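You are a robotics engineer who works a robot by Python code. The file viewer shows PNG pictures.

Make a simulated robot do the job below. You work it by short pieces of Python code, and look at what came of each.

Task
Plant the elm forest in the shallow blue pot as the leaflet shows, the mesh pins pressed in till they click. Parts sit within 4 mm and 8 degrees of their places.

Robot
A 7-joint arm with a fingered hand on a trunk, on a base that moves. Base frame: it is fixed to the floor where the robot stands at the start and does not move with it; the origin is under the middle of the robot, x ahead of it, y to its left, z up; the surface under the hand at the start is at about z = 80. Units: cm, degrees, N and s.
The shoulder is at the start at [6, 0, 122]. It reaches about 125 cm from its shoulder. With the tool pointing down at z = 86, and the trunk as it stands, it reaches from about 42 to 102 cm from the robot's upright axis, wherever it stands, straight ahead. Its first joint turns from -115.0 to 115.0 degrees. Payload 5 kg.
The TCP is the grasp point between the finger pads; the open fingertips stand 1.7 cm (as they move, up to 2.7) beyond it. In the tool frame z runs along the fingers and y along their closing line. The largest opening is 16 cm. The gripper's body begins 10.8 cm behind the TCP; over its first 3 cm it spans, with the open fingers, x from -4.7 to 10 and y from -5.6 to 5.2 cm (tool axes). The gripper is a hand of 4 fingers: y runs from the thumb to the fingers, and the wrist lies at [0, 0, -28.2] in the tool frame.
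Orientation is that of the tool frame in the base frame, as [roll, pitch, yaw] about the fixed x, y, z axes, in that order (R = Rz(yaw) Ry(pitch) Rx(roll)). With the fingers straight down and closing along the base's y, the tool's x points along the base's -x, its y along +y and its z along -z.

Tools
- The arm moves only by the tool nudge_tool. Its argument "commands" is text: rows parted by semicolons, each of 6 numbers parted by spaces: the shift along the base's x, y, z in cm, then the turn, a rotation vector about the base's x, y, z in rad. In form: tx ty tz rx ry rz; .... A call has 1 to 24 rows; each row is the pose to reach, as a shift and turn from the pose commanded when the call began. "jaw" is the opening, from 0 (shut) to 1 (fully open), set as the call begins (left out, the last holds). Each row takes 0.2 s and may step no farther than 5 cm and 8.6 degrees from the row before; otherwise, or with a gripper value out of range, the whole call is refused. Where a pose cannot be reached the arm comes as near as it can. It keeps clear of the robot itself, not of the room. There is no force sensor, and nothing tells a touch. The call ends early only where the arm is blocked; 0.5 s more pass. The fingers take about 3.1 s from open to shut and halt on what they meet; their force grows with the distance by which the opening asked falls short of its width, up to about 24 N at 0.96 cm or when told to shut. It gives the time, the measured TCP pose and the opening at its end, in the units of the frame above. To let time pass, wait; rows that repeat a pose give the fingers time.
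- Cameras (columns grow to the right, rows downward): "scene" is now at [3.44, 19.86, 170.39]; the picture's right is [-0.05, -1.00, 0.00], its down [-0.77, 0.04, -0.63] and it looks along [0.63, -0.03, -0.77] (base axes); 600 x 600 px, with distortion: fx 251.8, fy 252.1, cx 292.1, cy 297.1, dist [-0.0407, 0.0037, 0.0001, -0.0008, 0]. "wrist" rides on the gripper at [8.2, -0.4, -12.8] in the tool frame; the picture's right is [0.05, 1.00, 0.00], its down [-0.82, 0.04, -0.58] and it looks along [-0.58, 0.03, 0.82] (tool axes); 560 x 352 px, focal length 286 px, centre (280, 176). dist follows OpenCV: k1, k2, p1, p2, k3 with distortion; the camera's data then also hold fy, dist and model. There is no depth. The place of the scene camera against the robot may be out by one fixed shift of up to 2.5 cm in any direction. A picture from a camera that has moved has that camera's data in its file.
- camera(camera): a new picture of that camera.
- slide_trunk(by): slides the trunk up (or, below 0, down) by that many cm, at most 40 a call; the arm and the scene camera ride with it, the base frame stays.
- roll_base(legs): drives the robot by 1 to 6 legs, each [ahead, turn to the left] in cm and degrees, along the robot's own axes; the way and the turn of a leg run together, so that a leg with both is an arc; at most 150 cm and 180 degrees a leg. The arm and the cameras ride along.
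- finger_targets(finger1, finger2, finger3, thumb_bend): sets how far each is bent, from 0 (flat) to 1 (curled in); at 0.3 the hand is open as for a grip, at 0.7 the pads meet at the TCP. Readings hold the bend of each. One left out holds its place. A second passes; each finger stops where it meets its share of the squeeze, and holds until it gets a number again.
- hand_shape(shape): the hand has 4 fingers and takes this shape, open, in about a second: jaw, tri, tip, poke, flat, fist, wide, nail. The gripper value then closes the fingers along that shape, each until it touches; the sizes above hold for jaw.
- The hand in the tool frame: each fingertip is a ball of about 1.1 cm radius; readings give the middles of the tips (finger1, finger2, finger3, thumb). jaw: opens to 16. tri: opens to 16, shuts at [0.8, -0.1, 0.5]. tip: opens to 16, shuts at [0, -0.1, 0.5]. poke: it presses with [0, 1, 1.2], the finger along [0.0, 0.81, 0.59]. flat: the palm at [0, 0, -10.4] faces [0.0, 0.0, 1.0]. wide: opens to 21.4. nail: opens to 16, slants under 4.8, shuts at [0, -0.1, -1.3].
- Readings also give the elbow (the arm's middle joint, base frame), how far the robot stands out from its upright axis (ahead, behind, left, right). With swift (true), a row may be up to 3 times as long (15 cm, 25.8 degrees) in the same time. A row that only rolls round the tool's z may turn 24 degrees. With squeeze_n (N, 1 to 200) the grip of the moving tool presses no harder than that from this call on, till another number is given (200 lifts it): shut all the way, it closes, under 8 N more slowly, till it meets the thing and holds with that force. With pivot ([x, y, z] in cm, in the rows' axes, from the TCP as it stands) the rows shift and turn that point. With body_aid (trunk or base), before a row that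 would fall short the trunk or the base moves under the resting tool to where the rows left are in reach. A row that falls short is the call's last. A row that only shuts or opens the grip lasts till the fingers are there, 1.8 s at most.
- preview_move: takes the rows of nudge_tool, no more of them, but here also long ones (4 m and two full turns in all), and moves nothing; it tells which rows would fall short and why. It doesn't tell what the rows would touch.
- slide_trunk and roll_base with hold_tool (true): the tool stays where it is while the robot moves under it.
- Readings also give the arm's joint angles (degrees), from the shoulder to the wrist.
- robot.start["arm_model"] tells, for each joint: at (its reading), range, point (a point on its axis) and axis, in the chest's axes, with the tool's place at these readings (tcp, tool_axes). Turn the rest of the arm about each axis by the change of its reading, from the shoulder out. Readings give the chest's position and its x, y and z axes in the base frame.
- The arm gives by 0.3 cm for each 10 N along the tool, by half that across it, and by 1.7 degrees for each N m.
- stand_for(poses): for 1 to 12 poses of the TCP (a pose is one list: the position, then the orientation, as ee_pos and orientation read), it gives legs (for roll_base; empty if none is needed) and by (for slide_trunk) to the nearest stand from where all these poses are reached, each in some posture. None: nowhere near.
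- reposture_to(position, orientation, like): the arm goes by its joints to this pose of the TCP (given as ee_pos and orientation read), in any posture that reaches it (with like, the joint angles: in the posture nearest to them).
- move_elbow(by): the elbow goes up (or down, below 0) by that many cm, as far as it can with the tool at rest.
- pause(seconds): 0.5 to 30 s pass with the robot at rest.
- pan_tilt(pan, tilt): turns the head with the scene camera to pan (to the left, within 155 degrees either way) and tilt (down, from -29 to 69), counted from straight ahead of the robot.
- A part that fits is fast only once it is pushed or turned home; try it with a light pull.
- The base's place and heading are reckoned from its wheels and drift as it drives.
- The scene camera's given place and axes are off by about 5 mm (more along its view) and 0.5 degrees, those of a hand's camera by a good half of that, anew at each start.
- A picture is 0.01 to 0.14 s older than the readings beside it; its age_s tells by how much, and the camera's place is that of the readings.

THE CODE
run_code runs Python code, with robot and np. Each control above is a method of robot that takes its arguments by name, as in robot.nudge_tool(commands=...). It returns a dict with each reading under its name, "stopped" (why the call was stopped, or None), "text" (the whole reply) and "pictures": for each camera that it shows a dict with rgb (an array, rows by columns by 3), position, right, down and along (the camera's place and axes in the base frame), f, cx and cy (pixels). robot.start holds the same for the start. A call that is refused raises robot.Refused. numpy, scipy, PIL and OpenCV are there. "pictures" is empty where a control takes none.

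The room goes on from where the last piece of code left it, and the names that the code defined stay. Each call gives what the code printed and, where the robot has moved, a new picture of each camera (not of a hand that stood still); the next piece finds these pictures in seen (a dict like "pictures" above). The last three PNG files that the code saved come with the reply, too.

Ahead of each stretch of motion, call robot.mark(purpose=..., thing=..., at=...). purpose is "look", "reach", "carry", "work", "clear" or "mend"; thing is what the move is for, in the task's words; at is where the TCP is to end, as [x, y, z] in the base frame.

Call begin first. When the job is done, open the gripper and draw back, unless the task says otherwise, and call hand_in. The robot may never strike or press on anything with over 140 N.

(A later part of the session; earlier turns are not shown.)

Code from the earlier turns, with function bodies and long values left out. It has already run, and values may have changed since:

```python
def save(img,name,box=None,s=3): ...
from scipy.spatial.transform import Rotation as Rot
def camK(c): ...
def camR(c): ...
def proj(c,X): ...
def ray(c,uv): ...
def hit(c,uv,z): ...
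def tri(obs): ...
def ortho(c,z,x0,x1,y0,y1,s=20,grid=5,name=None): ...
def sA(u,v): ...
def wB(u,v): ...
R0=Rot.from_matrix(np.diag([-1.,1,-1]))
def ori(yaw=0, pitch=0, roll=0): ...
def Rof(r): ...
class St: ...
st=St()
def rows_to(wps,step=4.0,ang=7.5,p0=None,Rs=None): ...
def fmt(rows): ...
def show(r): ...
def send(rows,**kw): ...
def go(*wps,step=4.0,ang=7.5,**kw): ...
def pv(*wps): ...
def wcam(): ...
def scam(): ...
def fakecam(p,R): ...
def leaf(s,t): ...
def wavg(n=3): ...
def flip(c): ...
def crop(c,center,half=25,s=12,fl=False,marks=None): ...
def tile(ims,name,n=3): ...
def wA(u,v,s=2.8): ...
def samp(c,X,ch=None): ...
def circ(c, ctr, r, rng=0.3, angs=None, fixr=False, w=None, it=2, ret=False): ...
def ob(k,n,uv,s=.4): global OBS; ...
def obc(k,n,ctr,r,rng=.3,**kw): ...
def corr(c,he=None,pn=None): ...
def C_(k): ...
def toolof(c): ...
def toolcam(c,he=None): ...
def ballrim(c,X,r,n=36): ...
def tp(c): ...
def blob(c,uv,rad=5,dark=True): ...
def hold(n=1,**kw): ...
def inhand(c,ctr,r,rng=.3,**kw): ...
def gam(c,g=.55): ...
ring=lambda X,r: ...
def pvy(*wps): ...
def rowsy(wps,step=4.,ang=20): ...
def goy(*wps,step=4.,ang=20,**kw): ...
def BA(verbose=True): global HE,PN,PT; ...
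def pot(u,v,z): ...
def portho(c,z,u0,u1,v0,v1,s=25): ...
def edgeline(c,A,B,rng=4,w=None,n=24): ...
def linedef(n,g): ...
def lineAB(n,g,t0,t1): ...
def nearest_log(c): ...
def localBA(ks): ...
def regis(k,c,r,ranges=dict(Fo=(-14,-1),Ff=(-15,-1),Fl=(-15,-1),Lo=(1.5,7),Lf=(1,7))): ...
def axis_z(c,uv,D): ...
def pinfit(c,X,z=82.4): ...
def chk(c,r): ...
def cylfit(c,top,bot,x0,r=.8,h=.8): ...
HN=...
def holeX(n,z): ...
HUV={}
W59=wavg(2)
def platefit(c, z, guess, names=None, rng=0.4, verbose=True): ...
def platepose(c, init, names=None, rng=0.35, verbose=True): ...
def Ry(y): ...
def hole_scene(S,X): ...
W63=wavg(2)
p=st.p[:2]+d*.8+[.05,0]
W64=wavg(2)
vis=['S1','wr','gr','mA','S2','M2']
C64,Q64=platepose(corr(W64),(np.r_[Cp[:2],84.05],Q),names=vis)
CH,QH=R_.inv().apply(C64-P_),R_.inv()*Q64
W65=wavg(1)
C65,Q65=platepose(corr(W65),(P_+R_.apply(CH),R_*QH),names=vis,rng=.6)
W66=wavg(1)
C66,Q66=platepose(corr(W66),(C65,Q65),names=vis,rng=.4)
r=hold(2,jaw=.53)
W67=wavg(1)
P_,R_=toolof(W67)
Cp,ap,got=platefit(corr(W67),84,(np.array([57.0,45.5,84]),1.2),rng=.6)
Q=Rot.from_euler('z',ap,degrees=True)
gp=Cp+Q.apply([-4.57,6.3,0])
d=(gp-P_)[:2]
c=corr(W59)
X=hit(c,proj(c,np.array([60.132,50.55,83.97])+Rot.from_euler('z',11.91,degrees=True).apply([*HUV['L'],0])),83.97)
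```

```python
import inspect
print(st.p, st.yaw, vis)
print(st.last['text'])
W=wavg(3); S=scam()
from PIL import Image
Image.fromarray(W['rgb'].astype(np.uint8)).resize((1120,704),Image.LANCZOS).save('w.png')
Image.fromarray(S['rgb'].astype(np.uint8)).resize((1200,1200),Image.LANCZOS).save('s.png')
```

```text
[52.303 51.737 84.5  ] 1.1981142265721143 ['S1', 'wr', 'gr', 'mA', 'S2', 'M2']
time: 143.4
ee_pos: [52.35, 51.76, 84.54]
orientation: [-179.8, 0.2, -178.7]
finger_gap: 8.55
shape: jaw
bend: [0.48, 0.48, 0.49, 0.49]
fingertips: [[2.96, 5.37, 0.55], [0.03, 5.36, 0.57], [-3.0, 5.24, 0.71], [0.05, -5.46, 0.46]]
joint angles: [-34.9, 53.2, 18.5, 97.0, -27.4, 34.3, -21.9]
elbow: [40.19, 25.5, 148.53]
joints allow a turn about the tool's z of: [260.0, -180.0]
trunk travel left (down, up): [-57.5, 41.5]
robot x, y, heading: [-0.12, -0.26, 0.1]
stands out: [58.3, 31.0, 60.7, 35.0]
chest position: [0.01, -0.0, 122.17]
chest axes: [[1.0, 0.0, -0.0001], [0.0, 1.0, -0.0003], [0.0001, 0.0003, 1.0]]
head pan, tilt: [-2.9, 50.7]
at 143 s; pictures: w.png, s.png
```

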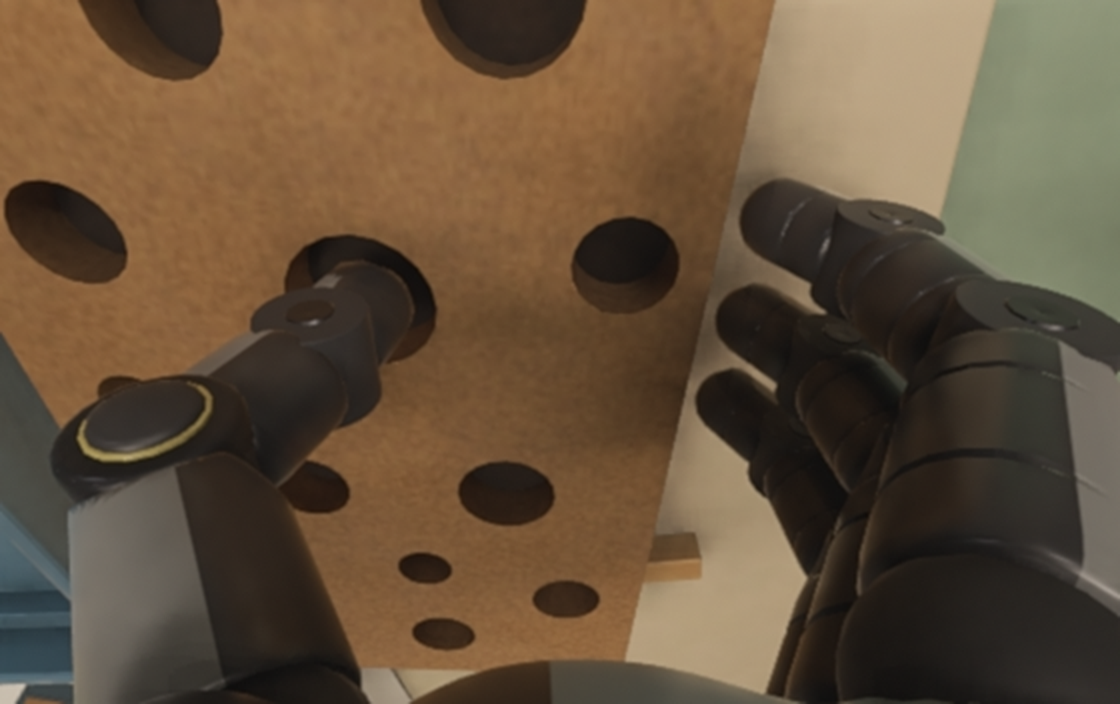

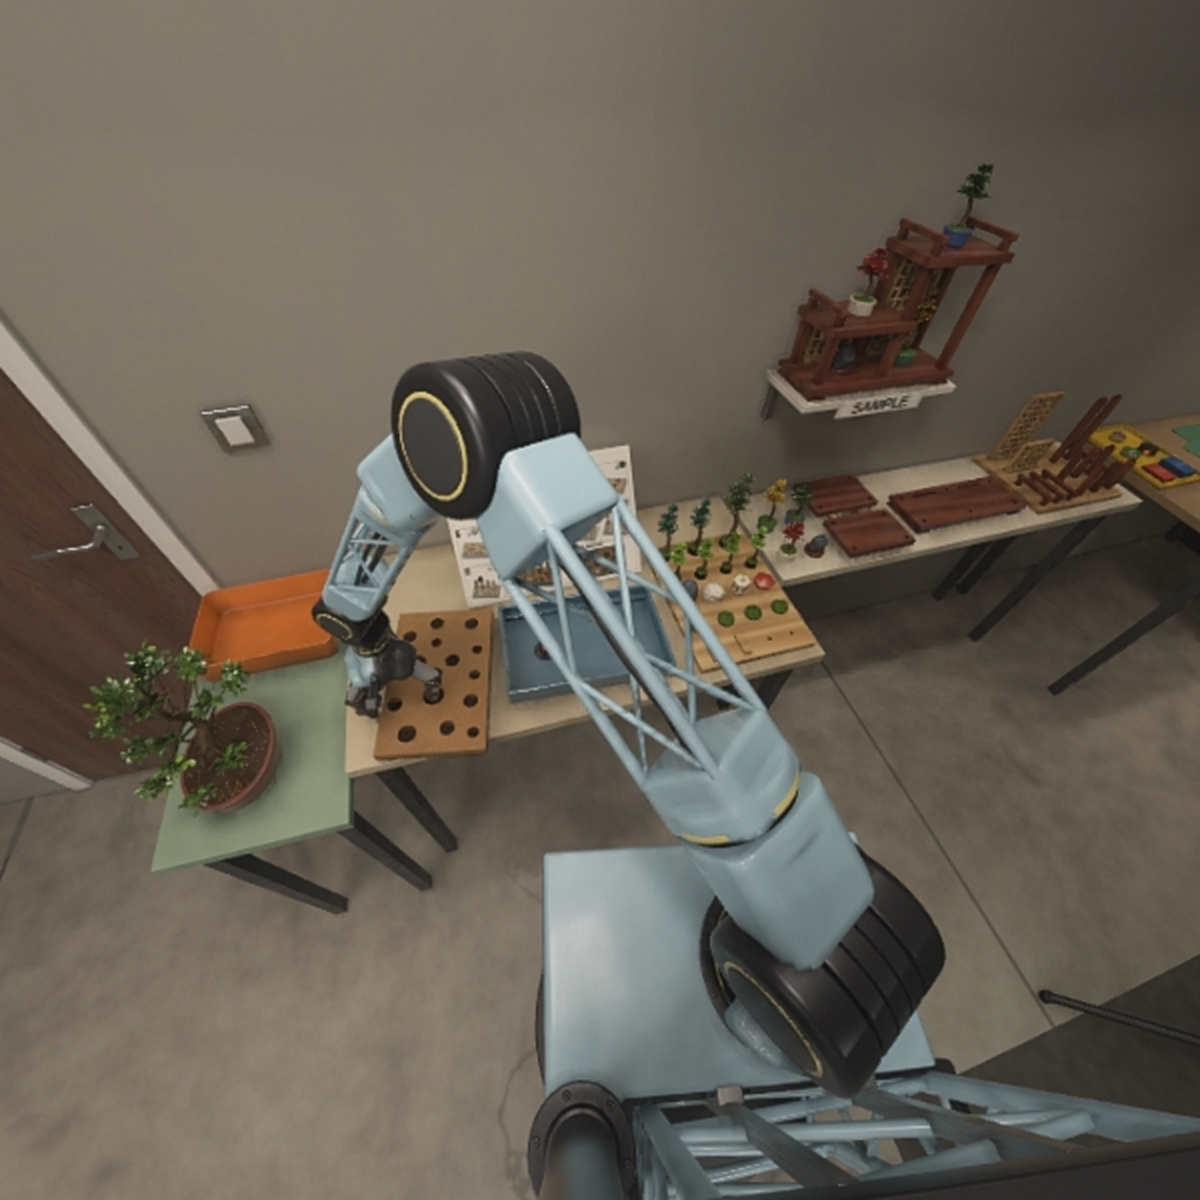

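```python
for p,R,r in st.log[-16:]:
    print(r['time'],np.round(p,2),np.round(np.array(r['ee_pos'])-p,2),r['orientation'],r['shape'],r['finger_gap'],r['bend'],r['fingertips'])
print(HN)
C,a,got=platefit(corr(W),84.0,(np.array([57.0,45.7,84]),1.23))
```

```text
109.8 [65.7  8.5 81.5] [ 0.1  -0.04  0.08] [178.1, -0.2, -171.9] nail 2.44 [0.01, 0.69, 0.01, 0.54] [[3.07, 12.49, -1.52], [0.04, 2.3, -1.21], [-2.94, 12.47, -1.46], [0.13, -2.48, -1.4]]
111.9 [65.7  8.5 81.5] [ 0.09 -0.01  0.08] [178.1, -0.2, -171.8] nail 1.01 [0.16, 0.73, 0.17, 0.58] [[3.01, 10.78, -0.14], [-0.12, 1.44, -1.21], [-3.0, 10.72, -0.21], [0.0, -1.79, -1.44]]
113.2 [65.7   8.5  82.75] [ 0.18 -0.16  0.05] [178.1, -0.2, -171.8] nail 0.5 [0.09, 0.74, 0.1, 0.59] [[3.03, 11.64, -0.82], [-0.03, 1.11, -1.24], [-3.0, 11.54, -0.73], [0.02, -1.64, -1.37]]
114.5 [64. 14. 93.] [ 0.07 -0.22  0.17] [-179.6, 0.1, -171.7] nail 6.14 [0.01, 0.52, 0.02, 0.41] [[2.98, 12.54, -1.5], [0.0, 4.63, 0.43], [-2.92, 12.37, -1.47], [0.02, -4.93, 0.33]]
118.6 [ 56.5  51.  100. ] [ 0.22  0.03 -0.03] [180.0, -19.7, -167.5] wide 21.33 [0.08, 0.08, 0.09, 0.0] [[2.91, 11.95, -1.16], [0.04, 11.97, -1.13], [-3.06, 11.81, -1.12], [-0.03, -11.93, -1.61]]
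120.1 [60.07 50.61 85.2 ] [ 0.21 -0.1   0.11] [179.1, -0.1, -168.3] wide 21.33 [0.08, 0.08, 0.09, 0.0] [[2.91, 11.95, -1.16], [0.04, 11.97, -1.13], [-3.06, 11.81, -1.12], [-0.03, -11.93, -1.61]]
121.3 [60.07 50.61 82.45] [ 0.08 -0.07  0.08] [179.1, 0.1, -168.1] wide 21.33 [0.08, 0.08, 0.09, 0.0] [[2.91, 11.95, -1.16], [0.04, 11.97, -1.13], [-3.06, 11.81, -1.12], [-0.03, -11.93, -1.61]]
122.8 [60.07 50.61 82.45] [ 0.09 -0.02  0.32] [179.0, 0.1, -168.1] wide 20.19 [0.14, 0.14, 0.14, 0.0] [[2.98, 11.27, -0.74], [0.02, 11.19, -0.78], [-3.05, 11.1, -0.8], [-0.02, -11.06, -0.88]]
123.8 [60.07 50.61 84.2 ] [ 0.03 -0.06  0.1 ] [179.1, 0.1, -168.1] wide 19.95 [0.15, 0.14, 0.15, 0.0] [[3.01, 11.03, -0.66], [-0.02, 11.15, -0.72], [-3.04, 11.09, -0.65], [-0.01, -11.19, -0.84]]
128.6 [64.62 16.23 87.12] [ 0.16 -0.16  0.13] [178.3, -0.1, 98.0] wide 12.07 [0.42, 0.41, 0.41, 0.39] [[2.99, 6.68, 0.58], [-0.01, 6.77, 0.71], [-2.97, 6.82, 0.69], [0.03, -7.49, 0.49]]
136.8 [52.32 51.82 87.5 ] [0.18 0.05 0.01] [-180.0, -0.2, -178.3] jaw 8.33 [0.49, 0.49, 0.49, 0.49] [[2.91, 5.21, 0.59], [0.01, 5.22, 0.62], [-3.04, 5.12, 0.52], [0.05, -5.47, 0.37]]
138.1 [52.3  51.74 83.72] [ 0.08 -0.08  0.33] [-179.8, 0.0, -178.7] jaw 8.33 [0.49, 0.49, 0.49, 0.49] [[2.91, 5.21, 0.59], [0.01, 5.22, 0.62], [-3.04, 5.12, 0.52], [0.05, -5.47, 0.37]]
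139.6 [52.3  51.74 83.72] [ 0.07 -0.12  0.27] [-179.4, 0.0, -178.7] jaw 7.62 [0.51, 0.51, 0.51, 0.51] [[2.94, 4.94, 0.62], [0.03, 4.87, 0.57], [-3.03, 4.9, 0.55], [0.01, -4.96, 0.38]]
141.1 [52.3  51.74 85.4 ] [ 0.07  0.06 -0.04] [179.7, -0.2, -178.7] jaw 6.9 [0.52, 0.52, 0.52, 0.54] [[3.04, 4.68, 0.56], [0.04, 4.77, 0.6], [-3.03, 4.72, 0.61], [-0.02, -4.49, 0.42]]
141.8 [52.3  51.74 84.5 ] [0.21 0.07 0.14] [-179.7, 0.2, -178.7] jaw 6.89 [0.52, 0.52, 0.52, 0.54] [[3.04, 4.68, 0.56], [0.04, 4.77, 0.6], [-3.03, 4.72, 0.61], [-0.02, -4.49, 0.42]]
143.4 [52.3  51.74 84.5 ] [0.05 0.02 0.04] [-179.8, 0.2, -178.7] jaw 8.55 [0.48, 0.48, 0.49, 0.49] [[2.96, 5.37, 0.55], [0.03, 5.36, 0.57], [-3.0, 5.24, 0.71], [0.05, -5.46, 0.46]]
{'M1': (47.1, 52.8, 1.75), 'S1': (52.7, 57.4, 1.45), 'L': (55.7, 50.4, 2.1), 'S3': (49.3, 45.55, 1.45), 'mB': (49.15, 40.35, 1.1), 'wr': (55.5, 42.6, 1.45), 'mC': (61.45, 43.4, 1.1), 'mD': (67.6, 44.5, 1.1), 'lan': (74.05, 47.5, 1.45), 'gr': (73.15, 55.15, 1.45), 'mA': (68.1, 53.7, 1.1), 'S2': (68.8, 60, 1.45), 'M2': (62.7, 56.1, 1.75), 'S4': (64.2, 49, 1.45)}
['S1', 'L', 'gr', 'mA', 'S2', 'M2'] at given z [56.977 45.719] yaw 1.23 scale 0.9978 -> z 83.97 [57.005 45.707] res 0.009
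at 143 s; pictures: none, as the robot has not moved
```

```python
robot.mark(purpose='mend',thing='soil plate',at=[52.3,51.8,83.4])
Rg=ori(1.2,0,-5)
r=go((np.array([52.27,51.82,83.42]),Rg,.6))
print(r['fingertips'])
r=hold(1,jaw=0,squeeze_n=200); print(r['fingertips'])
r=robot.pause(seconds=1.5); show(r); print(r['fingertips'])
W=wavg(3)
PC0=platepose(corr(W),(np.array([57.0,45.71,84.]),Rot.from_euler('z',1.23,degrees=True)),names=vis)
save(W['rgb'],'w.png',None,2)
```

```text
t 144.3 pos [52.46, 51.78, 83.52] err [ 0.19 -0.04  0.1 ] rot err [0.3 0.2 0.1] gap 8.51 bend [0.49, 0.49, 0.49, 0.49] stopped None
[[3.07, 5.28, 0.52], [-0.05, 5.25, 0.51], [-3.0, 5.24, 0.71], [0.05, -5.46, 0.46]]
t 145.4 pos [52.41, 51.82, 83.57] err [0.14 0.   0.15] rot err [ 0.1  0.2 -0. ] gap 7.06 bend [0.52, 0.52, 0.52, 0.53] stopped None
[[3.03, 4.7, 0.6], [0.05, 4.71, 0.56], [-3.0, 4.69, 0.65], [0.0, -4.73, 0.43]]
t 146.9 pos [52.41, 51.82, 83.54] err [0.14 0.   0.12] rot err [-0.   0.2 -0. ] gap 6.97 bend [0.52, 0.52, 0.52, 0.53] stopped None
[[2.98, 4.58, 0.67], [0.01, 4.65, 0.63], [-3.01, 4.63, 0.54], [0.0, -4.73, 0.43]]
['S1', 'gr', 'mA', 'S2', 'M2'] C [57.135 45.592 84.058] rpy [0.01 0.02 1.64] res 0.021
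at 147 s; pictures: scene, wrist, w.png
```

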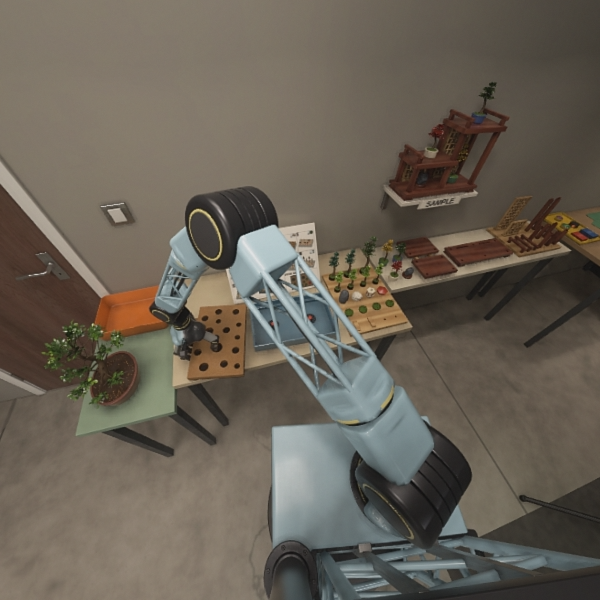

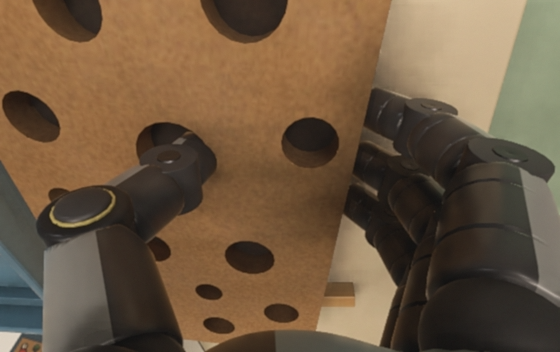

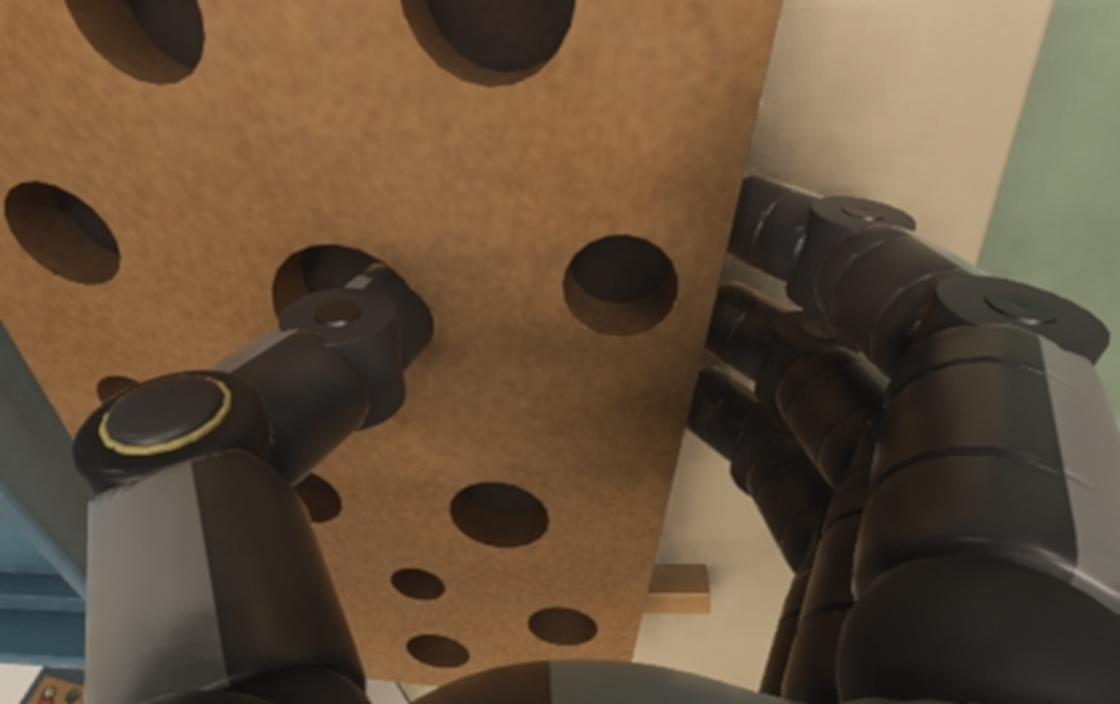

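```python
def inh(W,init):
    C,Q=platepose(corr(W),init,names=vis,verbose=True)
    p,R=toolof(W); print('  in hand',R.inv().apply(C-p).round(2),(R.inv()*Q*R0).as_euler('xyz',degrees=True).round(1))
    return C,Q
inh(W,PC0)
r=go((st.p+[0,0,1.5],Rg,.3)); print(r['fingertips'])
W=wavg(3)
PC1=inh(W,(PC0[0]+[0,0,1.1],PC0[1]))
save(W['rgb'],'w.png',None,2)
```

```text
['S1', 'gr', 'mA', 'S2', 'M2'] C [57.134 45.591 84.058] rpy [0.02 0.02 1.63] res 0.02
  in hand [-4.44 -6.42 -0.06] [-4.9 -0.1 -0.2]
t 148.4 pos [52.32, 51.86, 84.91] err [ 0.05  0.04 -0.01] rot err [0.1 0.1 0.1] gap 6.97 bend [0.52, 0.52, 0.52, 0.53] stopped None
[[2.98, 4.58, 0.67], [0.01, 4.65, 0.63], [-3.01, 4.63, 0.54], [0.0, -4.73, 0.43]]
['S1', 'gr', 'mA', 'S2', 'M2'] C [56.921 45.487 85.349] rpy [0.55 1.22 1.45] res 0.022
  in hand [-4.44 -6.43  0.06] [-5.1  1.1 -0.2]
at 148 s; pictures: scene, wrist, w.png
```

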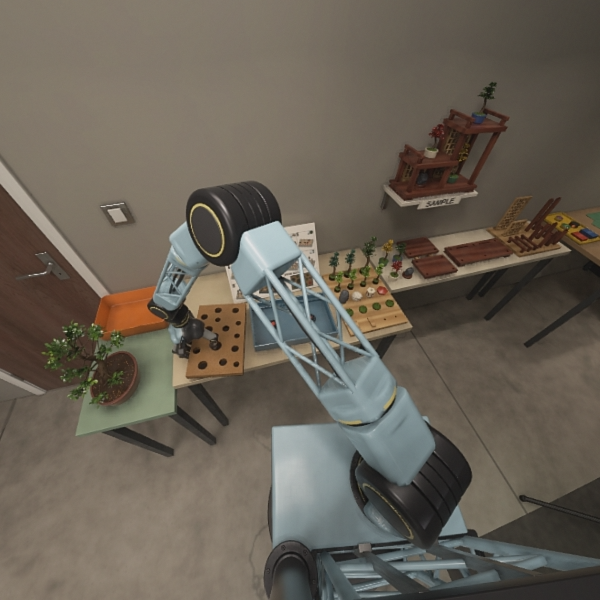

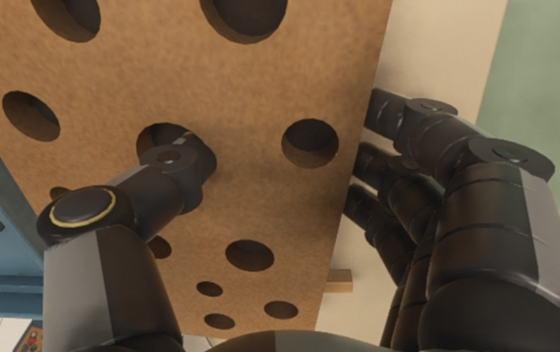

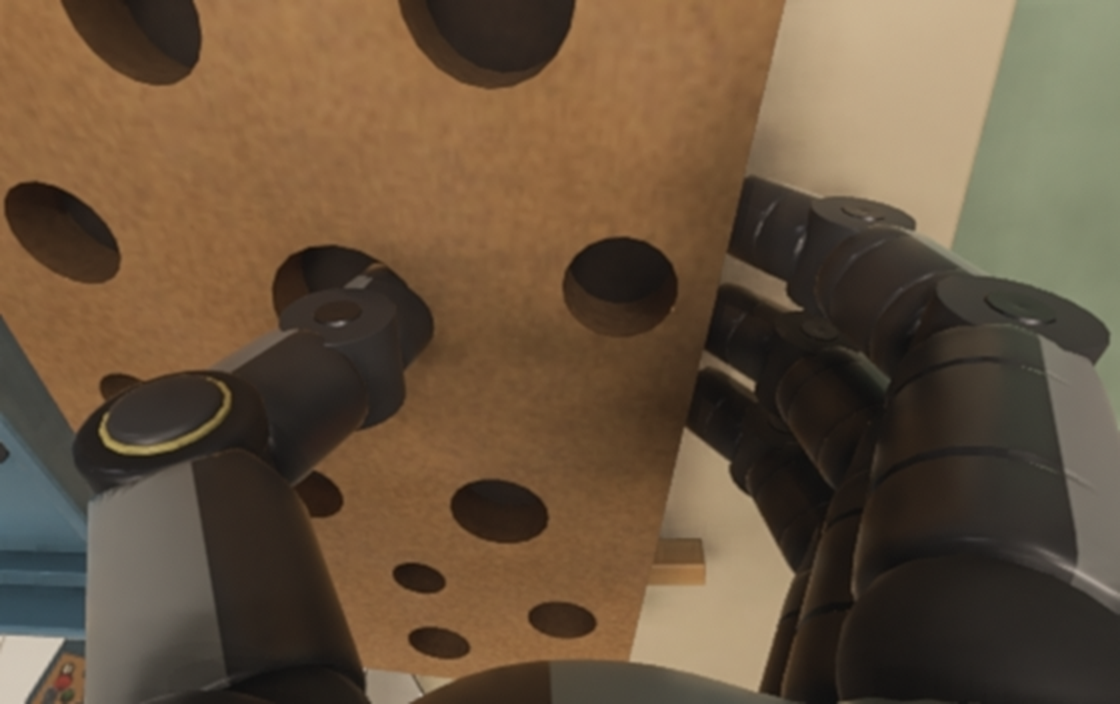

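```python
robot.mark(purpose='carry',thing='soil plate',at=[70,21,87.5])
p0=st.p.copy(); n=7
rows=[(p0+np.array([-.8,-.3,3.4])*(.5-.5*np.cos(np.pi*i/n)),Rg) for i in range(1,n+1)]
r=send(rows); print(r['fingertips'])
W=wavg(3)
PC2=inh(W,(PC1[0]+[-.8,-.3,3.4],PC1[1]))
save(W['rgb'],'w.png',None,2)
```

```text
t 150.2 pos [51.62, 51.54, 88.36] err [0.15 0.02 0.04] rot err [ 0.  -0.1  0.1] gap 6.97 bend [0.52, 0.52, 0.52, 0.53] stopped None
[[2.98, 4.58, 0.67], [0.01, 4.65, 0.63], [-3.01, 4.63, 0.54], [0.0, -4.73, 0.43]]
['S1', 'gr', 'mA', 'S2', 'M2'] C [56.209 45.036 88.768] rpy [0.21 1.1  1.44] res 0.022
  in hand [-4.44 -6.43  0.06] [-5.1  1.2 -0.2]
at 150 s; pictures: scene, wrist, w.png
```

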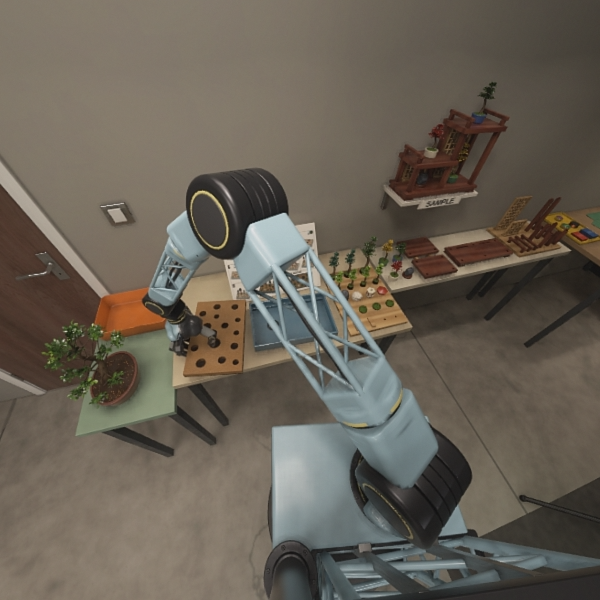

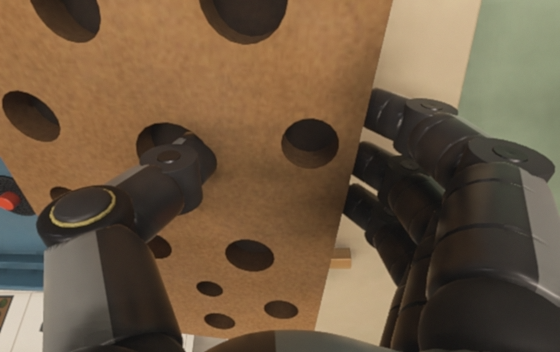

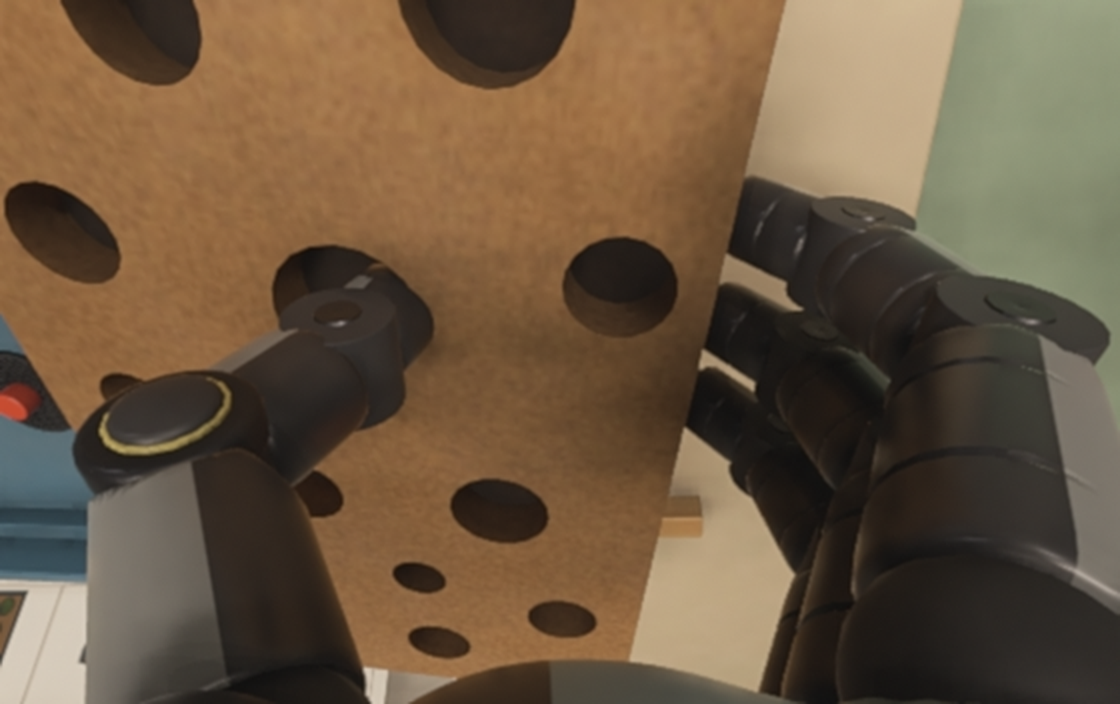

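```python
pT,RT=toolof(W)
Ch=np.array([-4.44,-6.43,.06]); Qh=RT.inv()*PC2[1]
def tcp_for(C,Q):
    R=Q*Qh.inv(); return C-R.apply(Ch),R
def plate_of(p,R): return p+R.apply(Ch),R*Qh
C0,Q0=plate_of(st.p,st.R); print(C0,Q0.as_euler('xyz',degrees=True))
potC=pot(0,-.14,88.5); print(potC)
Q1=Rot.from_euler('z',-81.9,degrees=True)
rv=(Q1*Q0.inv()).as_rotvec(); n=24; rows=[]
nn=np.array([.978,.207,0])
for i in range(1,n+1):
    s=.5-.5*np.cos(np.pi*i/n)
    C=C0+(potC-C0)*s-nn*1.5*np.sin(np.pi*s); Q=Rot.from_rotvec(rv*s)*Q0
    rows.append(tcp_for(C,Q))
    cor=C+Q.apply([[16.05,10.08,-2.4],[16.05,-10.08,-2.4],[-16.05,10.08,-2.4],[-16.05,-10.08,-2.4]])
    if i%4==0: print(i,rows[-1][0].round(1),'leaflet gap',(83.85+(cor[:,2]-80.4)*.577-cor@nn).min().round(1),'low',cor[:,2].min().round(1))
print(robot.preview_move(commands=fmt(rows))['text'])
robot.mark(purpose='carry',thing='soil plate',at=list(rows[-1][0].round(1)))
r=send(rows); print(r['fingertips'])
W=wavg(3)
PC3=inh(W,plate_of(*toolof(W)))
save(W['rgb'],'w.png',None,2)
S=scam(); save(S['rgb'],'s.png',(220,240,400,400),6)
```

```text
[56.043 45.204 88.821] [0.123 1.249 1.313]
[64.618 16.314 88.5  ]
4 [52.4 49.9 88.3] leaflet gap 4.9 low 86.1
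8 [55.1 45.3 88.2] leaflet gap 4.5 low 86.1
12 [59.6 38.2 88.1] leaflet gap 5.5 low 86.0
16 [64.9 30.3 88. ] leaflet gap 7.9 low 86.1
20 [68.9 24.  87.9] leaflet gap 10.5 low 86.1
24 [70.3 21.6 87.9] leaflet gap 9.4 low 86.1
every row is in reach
fingertips at the last pose, as now bent (base frame): [[74.5, 25.1, 86.9], [74.9, 22.1, 86.9], [75.3, 19.2, 87.0], [65.8, 20.9, 88.0]]
t 155.2 pos [70.45, 21.54, 87.79] err [ 0.1  -0.05 -0.1 ] rot err [-0.1 -0.   0.1] gap 6.97 bend [0.52, 0.52, 0.52, 0.53] stopped None
[[2.98, 4.58, 0.67], [0.01, 4.65, 0.63], [-3.01, 4.63, 0.54], [0.0, -4.73, 0.43]]
['S1', 'gr', 'mA', 'S2', 'M2'] C [64.635 16.072 88.339] rpy [  0.16   0.13 -81.76] res 0.019
  in hand [-4.46 -6.43  0.12] [-5.1  1.6 -0.2]
at 155 s; pictures: scene, wrist, w.png, s.png
```

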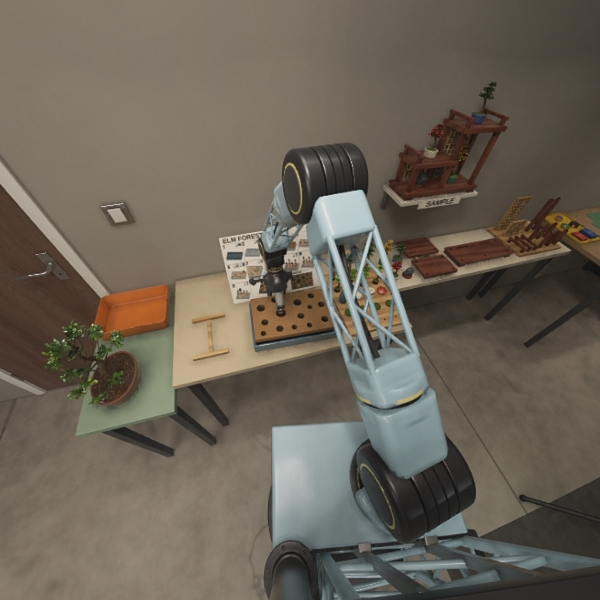

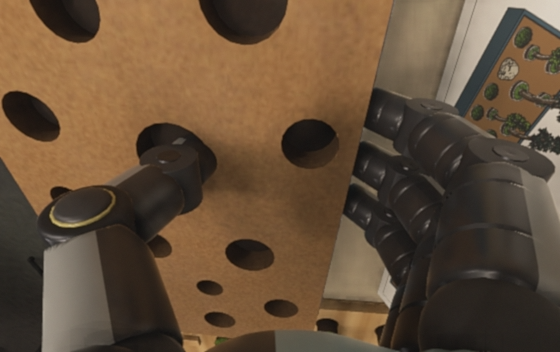

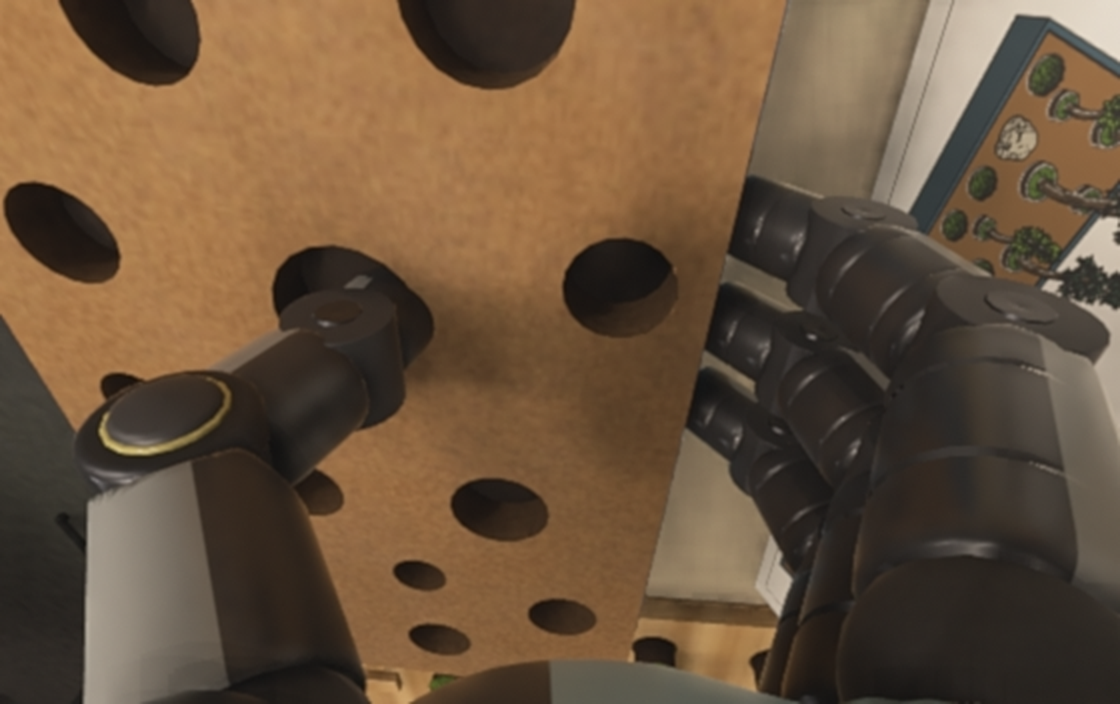

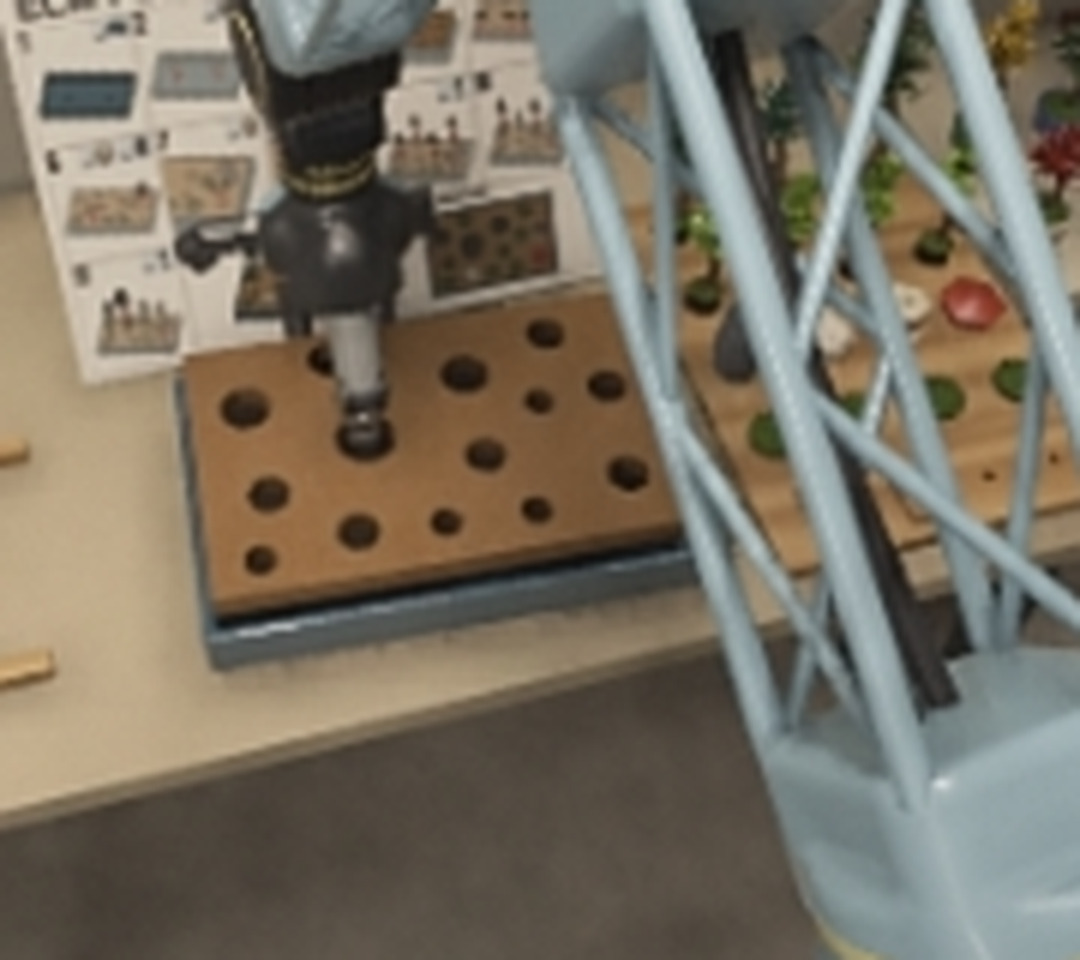

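```python
pT,RT=toolof(W); Ch=np.array([-4.46,-6.43,.12]); Qh=RT.inv()*PC3[1]
Pc=pot(0,-.14,0); Qp=Rot.from_euler('z',-81.9,degrees=True)
def plate_at(vf,zf,th,du=0):
    Q=Qp*Rot.from_euler('x',th,degrees=True)
    F=Pc+Qp.apply([du,vf,zf]); return F+Q.apply([0,10.075,2.4]),Q
def potuv(X): return Qp.inv().apply(np.array(X)-Pc)
print('now',potuv(plate_of(st.p,st.R)[0]))
w1=tcp_for(*plate_at(-9.7,85.3,3,-.08)); w2=tcp_for(*plate_at(-9.7,84.1,6,-.08))
r=go((*w1,.6),(*w2,.4),ang=1.5)
W=wavg(3)
PC4=inh(W,plate_of(*toolof(W)))
print('cam',potuv(PC4[0]),'ee',potuv(plate_of(np.array(r['ee_pos']),Rof(r))[0]),'want',potuv(plate_at(-9.7,84.1,6)[0]))
save(W['rgb'],'w.png',None,2)
S=scam(); save(S['rgb'],'s.png',(240,275,350,365),10)
```

```text
now [ 0.021 -0.005 88.441]
t 156.6 pos [70.52, 21.58, 87.75] err [ 0.09 -0.12  0.11] rot err [-0.1  0.2  0.2] gap 6.97 bend [0.52, 0.52, 0.52, 0.53] stopped None
['S1', 'gr', 'mA', 'S2', 'M2'] C [64.678 16.236 87.529] rpy [  5.93   0.05 -81.69] res 0.02
  in hand [-4.44 -6.43  0.11] [-5.1  1.8 -0.2]
cam [ 0.086  0.048 87.529] ee [ 0.082  0.157 87.684] want [-0.     0.069 87.54 ]
at 157 s; pictures: scene, wrist, w.png, s.png
```

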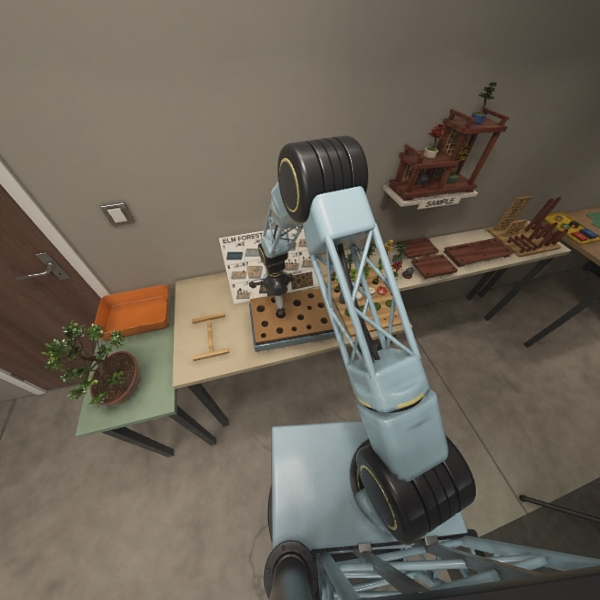

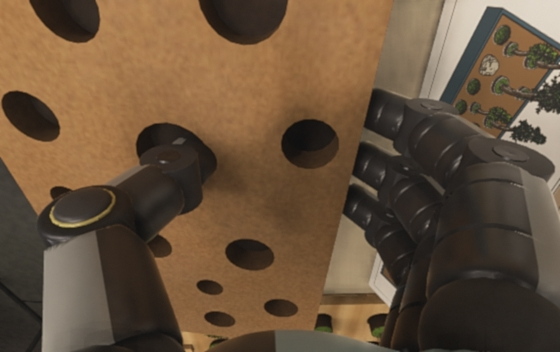

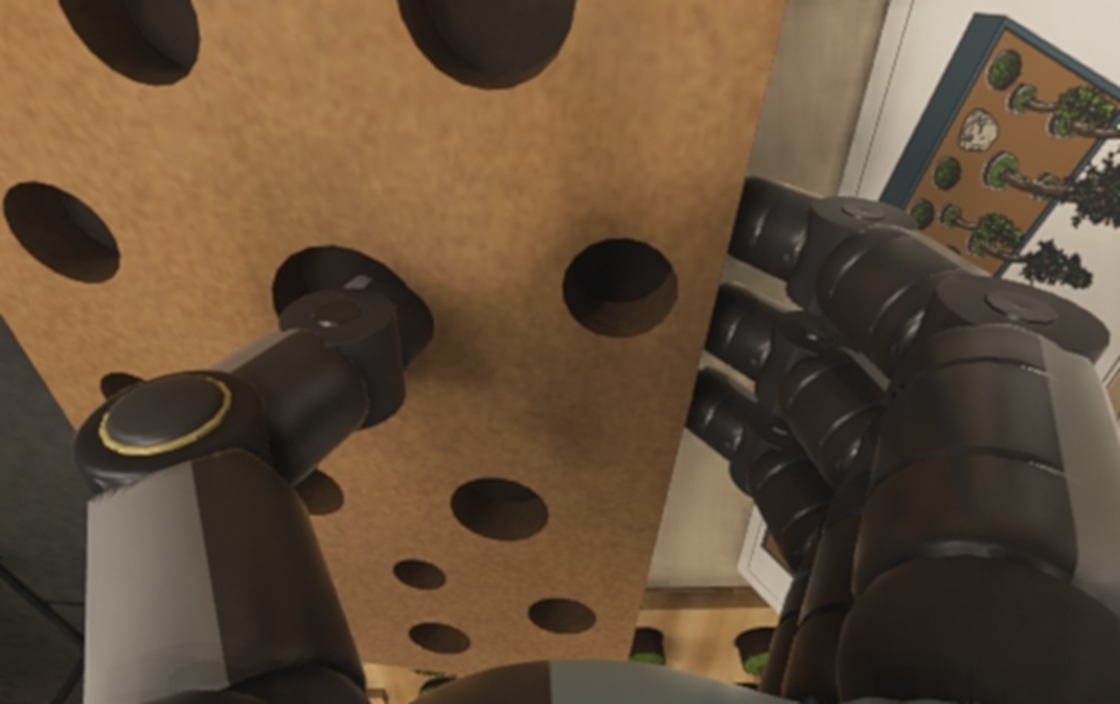

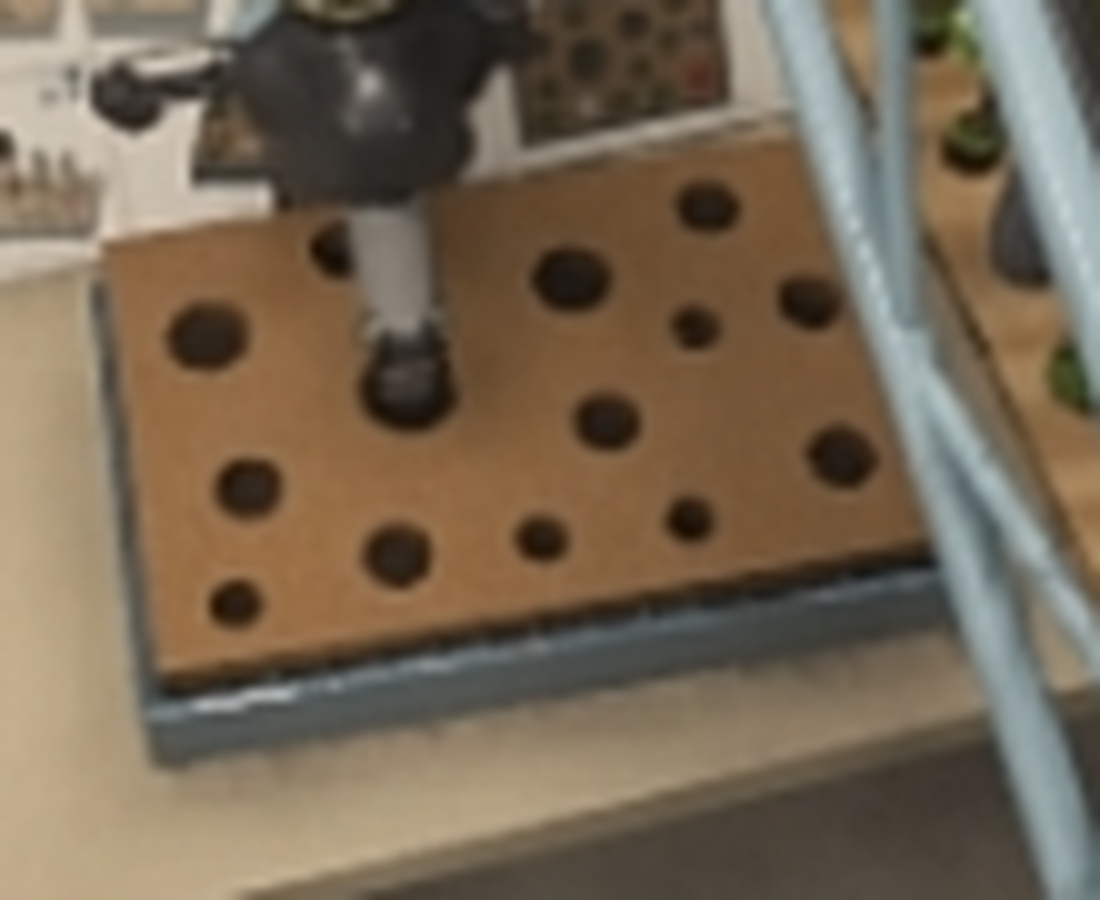

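```python
pT,RT=toolof(W); Qh=RT.inv()*PC4[1]
w1=tcp_for(*plate_at(-9.93,83.0,7,-.12)); w2=tcp_for(*plate_at(-10.03,82.35,7.2,-.12))
r=go((*w1,.4),(*w2,.25),ang=1.5)
W=wavg(3)
PC5=inh(W,plate_of(*toolof(W)))
print('cam',potuv(PC5[0]),'ee',potuv(plate_of(np.array(r['ee_pos']),Rof(r))[0]),'want',potuv(plate_at(-10.0,82.4,7.2)[0]))
print([potuv(np.array(r['ee_pos'])+Rof(r).apply(t)).round(2) for t in r['fingertips']])
save(W['rgb'],'w.png',None,2)
S=scam(); save(S['rgb'],'s.png',(240,275,350,365),10)
```

```text
t 158.0 pos [70.3, 21.71, 86.74] err [0.28 0.02 0.53] rot err [ 0.1 -0.5  0.1] gap 6.97 bend [0.52, 0.52, 0.52, 0.53] stopped None
['S1', 'gr', 'mA', 'S2', 'M2'] C [64.388 16.161 86.202] rpy [  7.71   0.23 -81.8 ] res 0.019
  in hand [-4.44 -6.42  0.12] [-5.   2.  -0.2]
cam [ 0.119 -0.249 86.202] ee [-0.093 -0.048 86.469] want [-0.    -0.305 86.044]
[array([-7.56, 11.03, 86.4 ]), array([-4.52, 11.06, 86.32]), array([-1.51, 11.03, 86.51]), array([-4.61,  1.78, 86.07])]
at 158 s; pictures: scene, wrist, w.png, s.png
```

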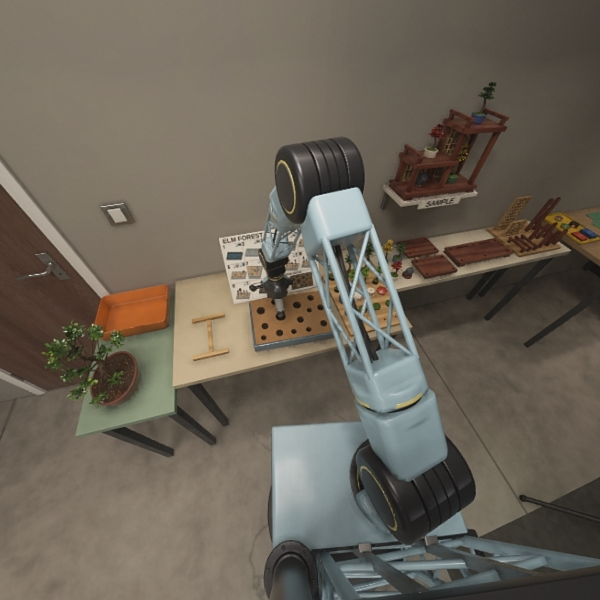

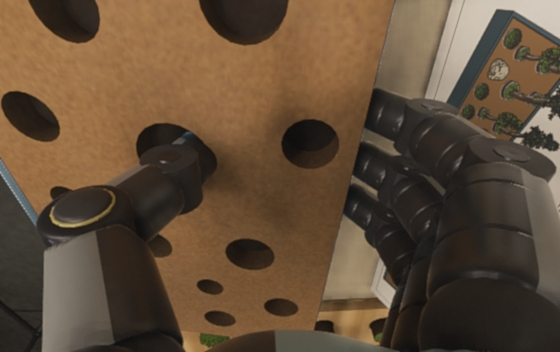

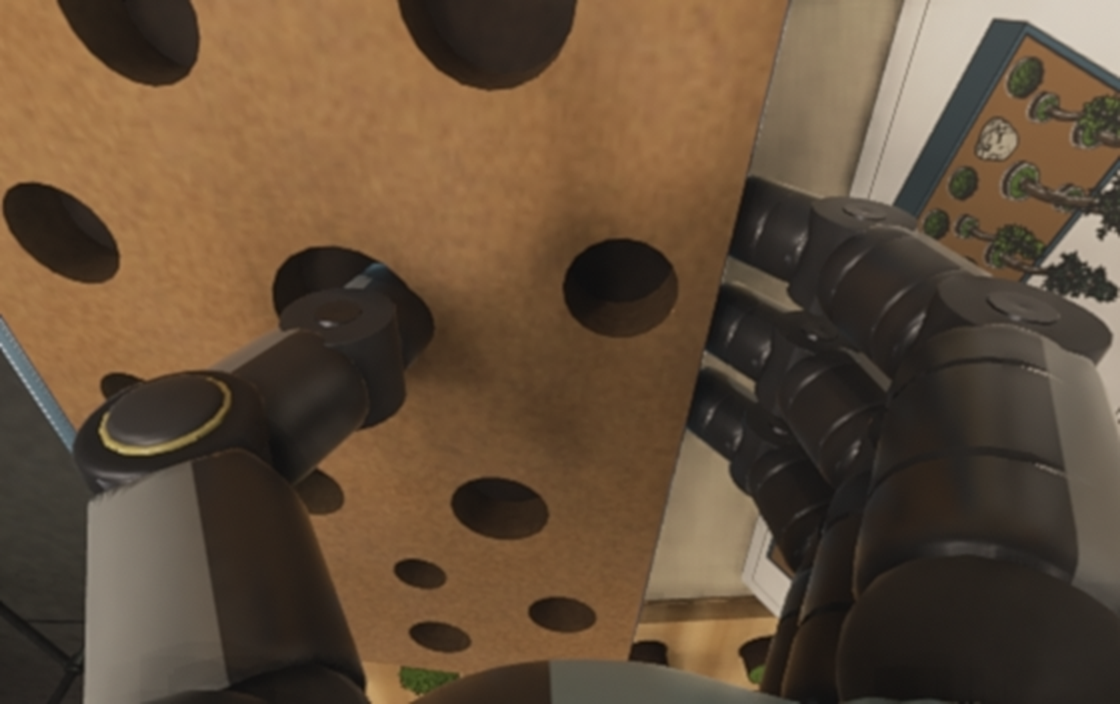

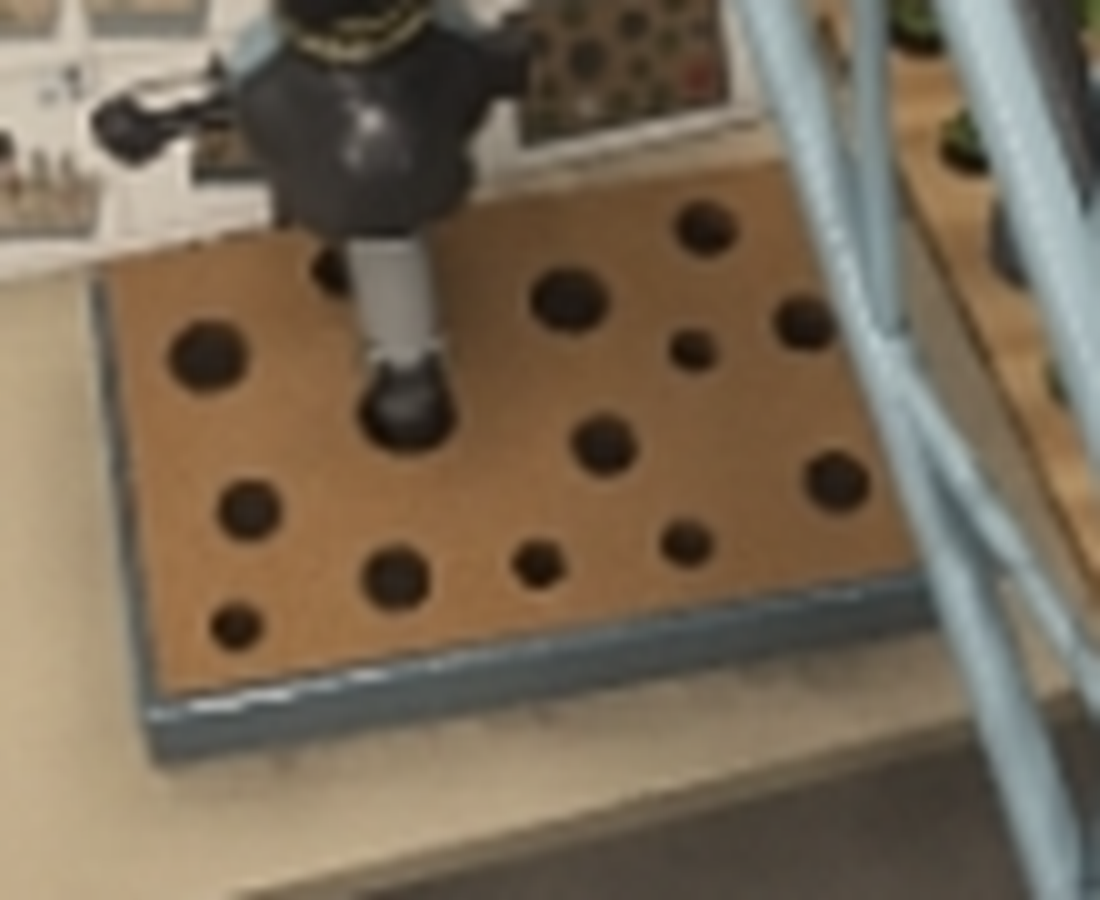

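```python
c=corr(W)
def P3(u,v,z): return Pc+Qp.apply([u,v,z])
mk=[proj(c,P3(u,v,84.8)) for u in np.arange(-2,8,1.) for v in (-10.275,-10.975)]
mk+=[proj(c,PC5[0]+PC5[1].apply([u,-10.075,0])) for u in np.arange(-1.5,8,1.)]
im=crop(W,(30,190),35,14,marks=mk); im2=crop(W,(30,190),35,14)
Image.fromarray(np.hstack([im,im2])).save('a.png')
print(potuv(c['position']))
```

```text
[-13.196   5.104  99.445]
at 158 s; pictures: a.png
```

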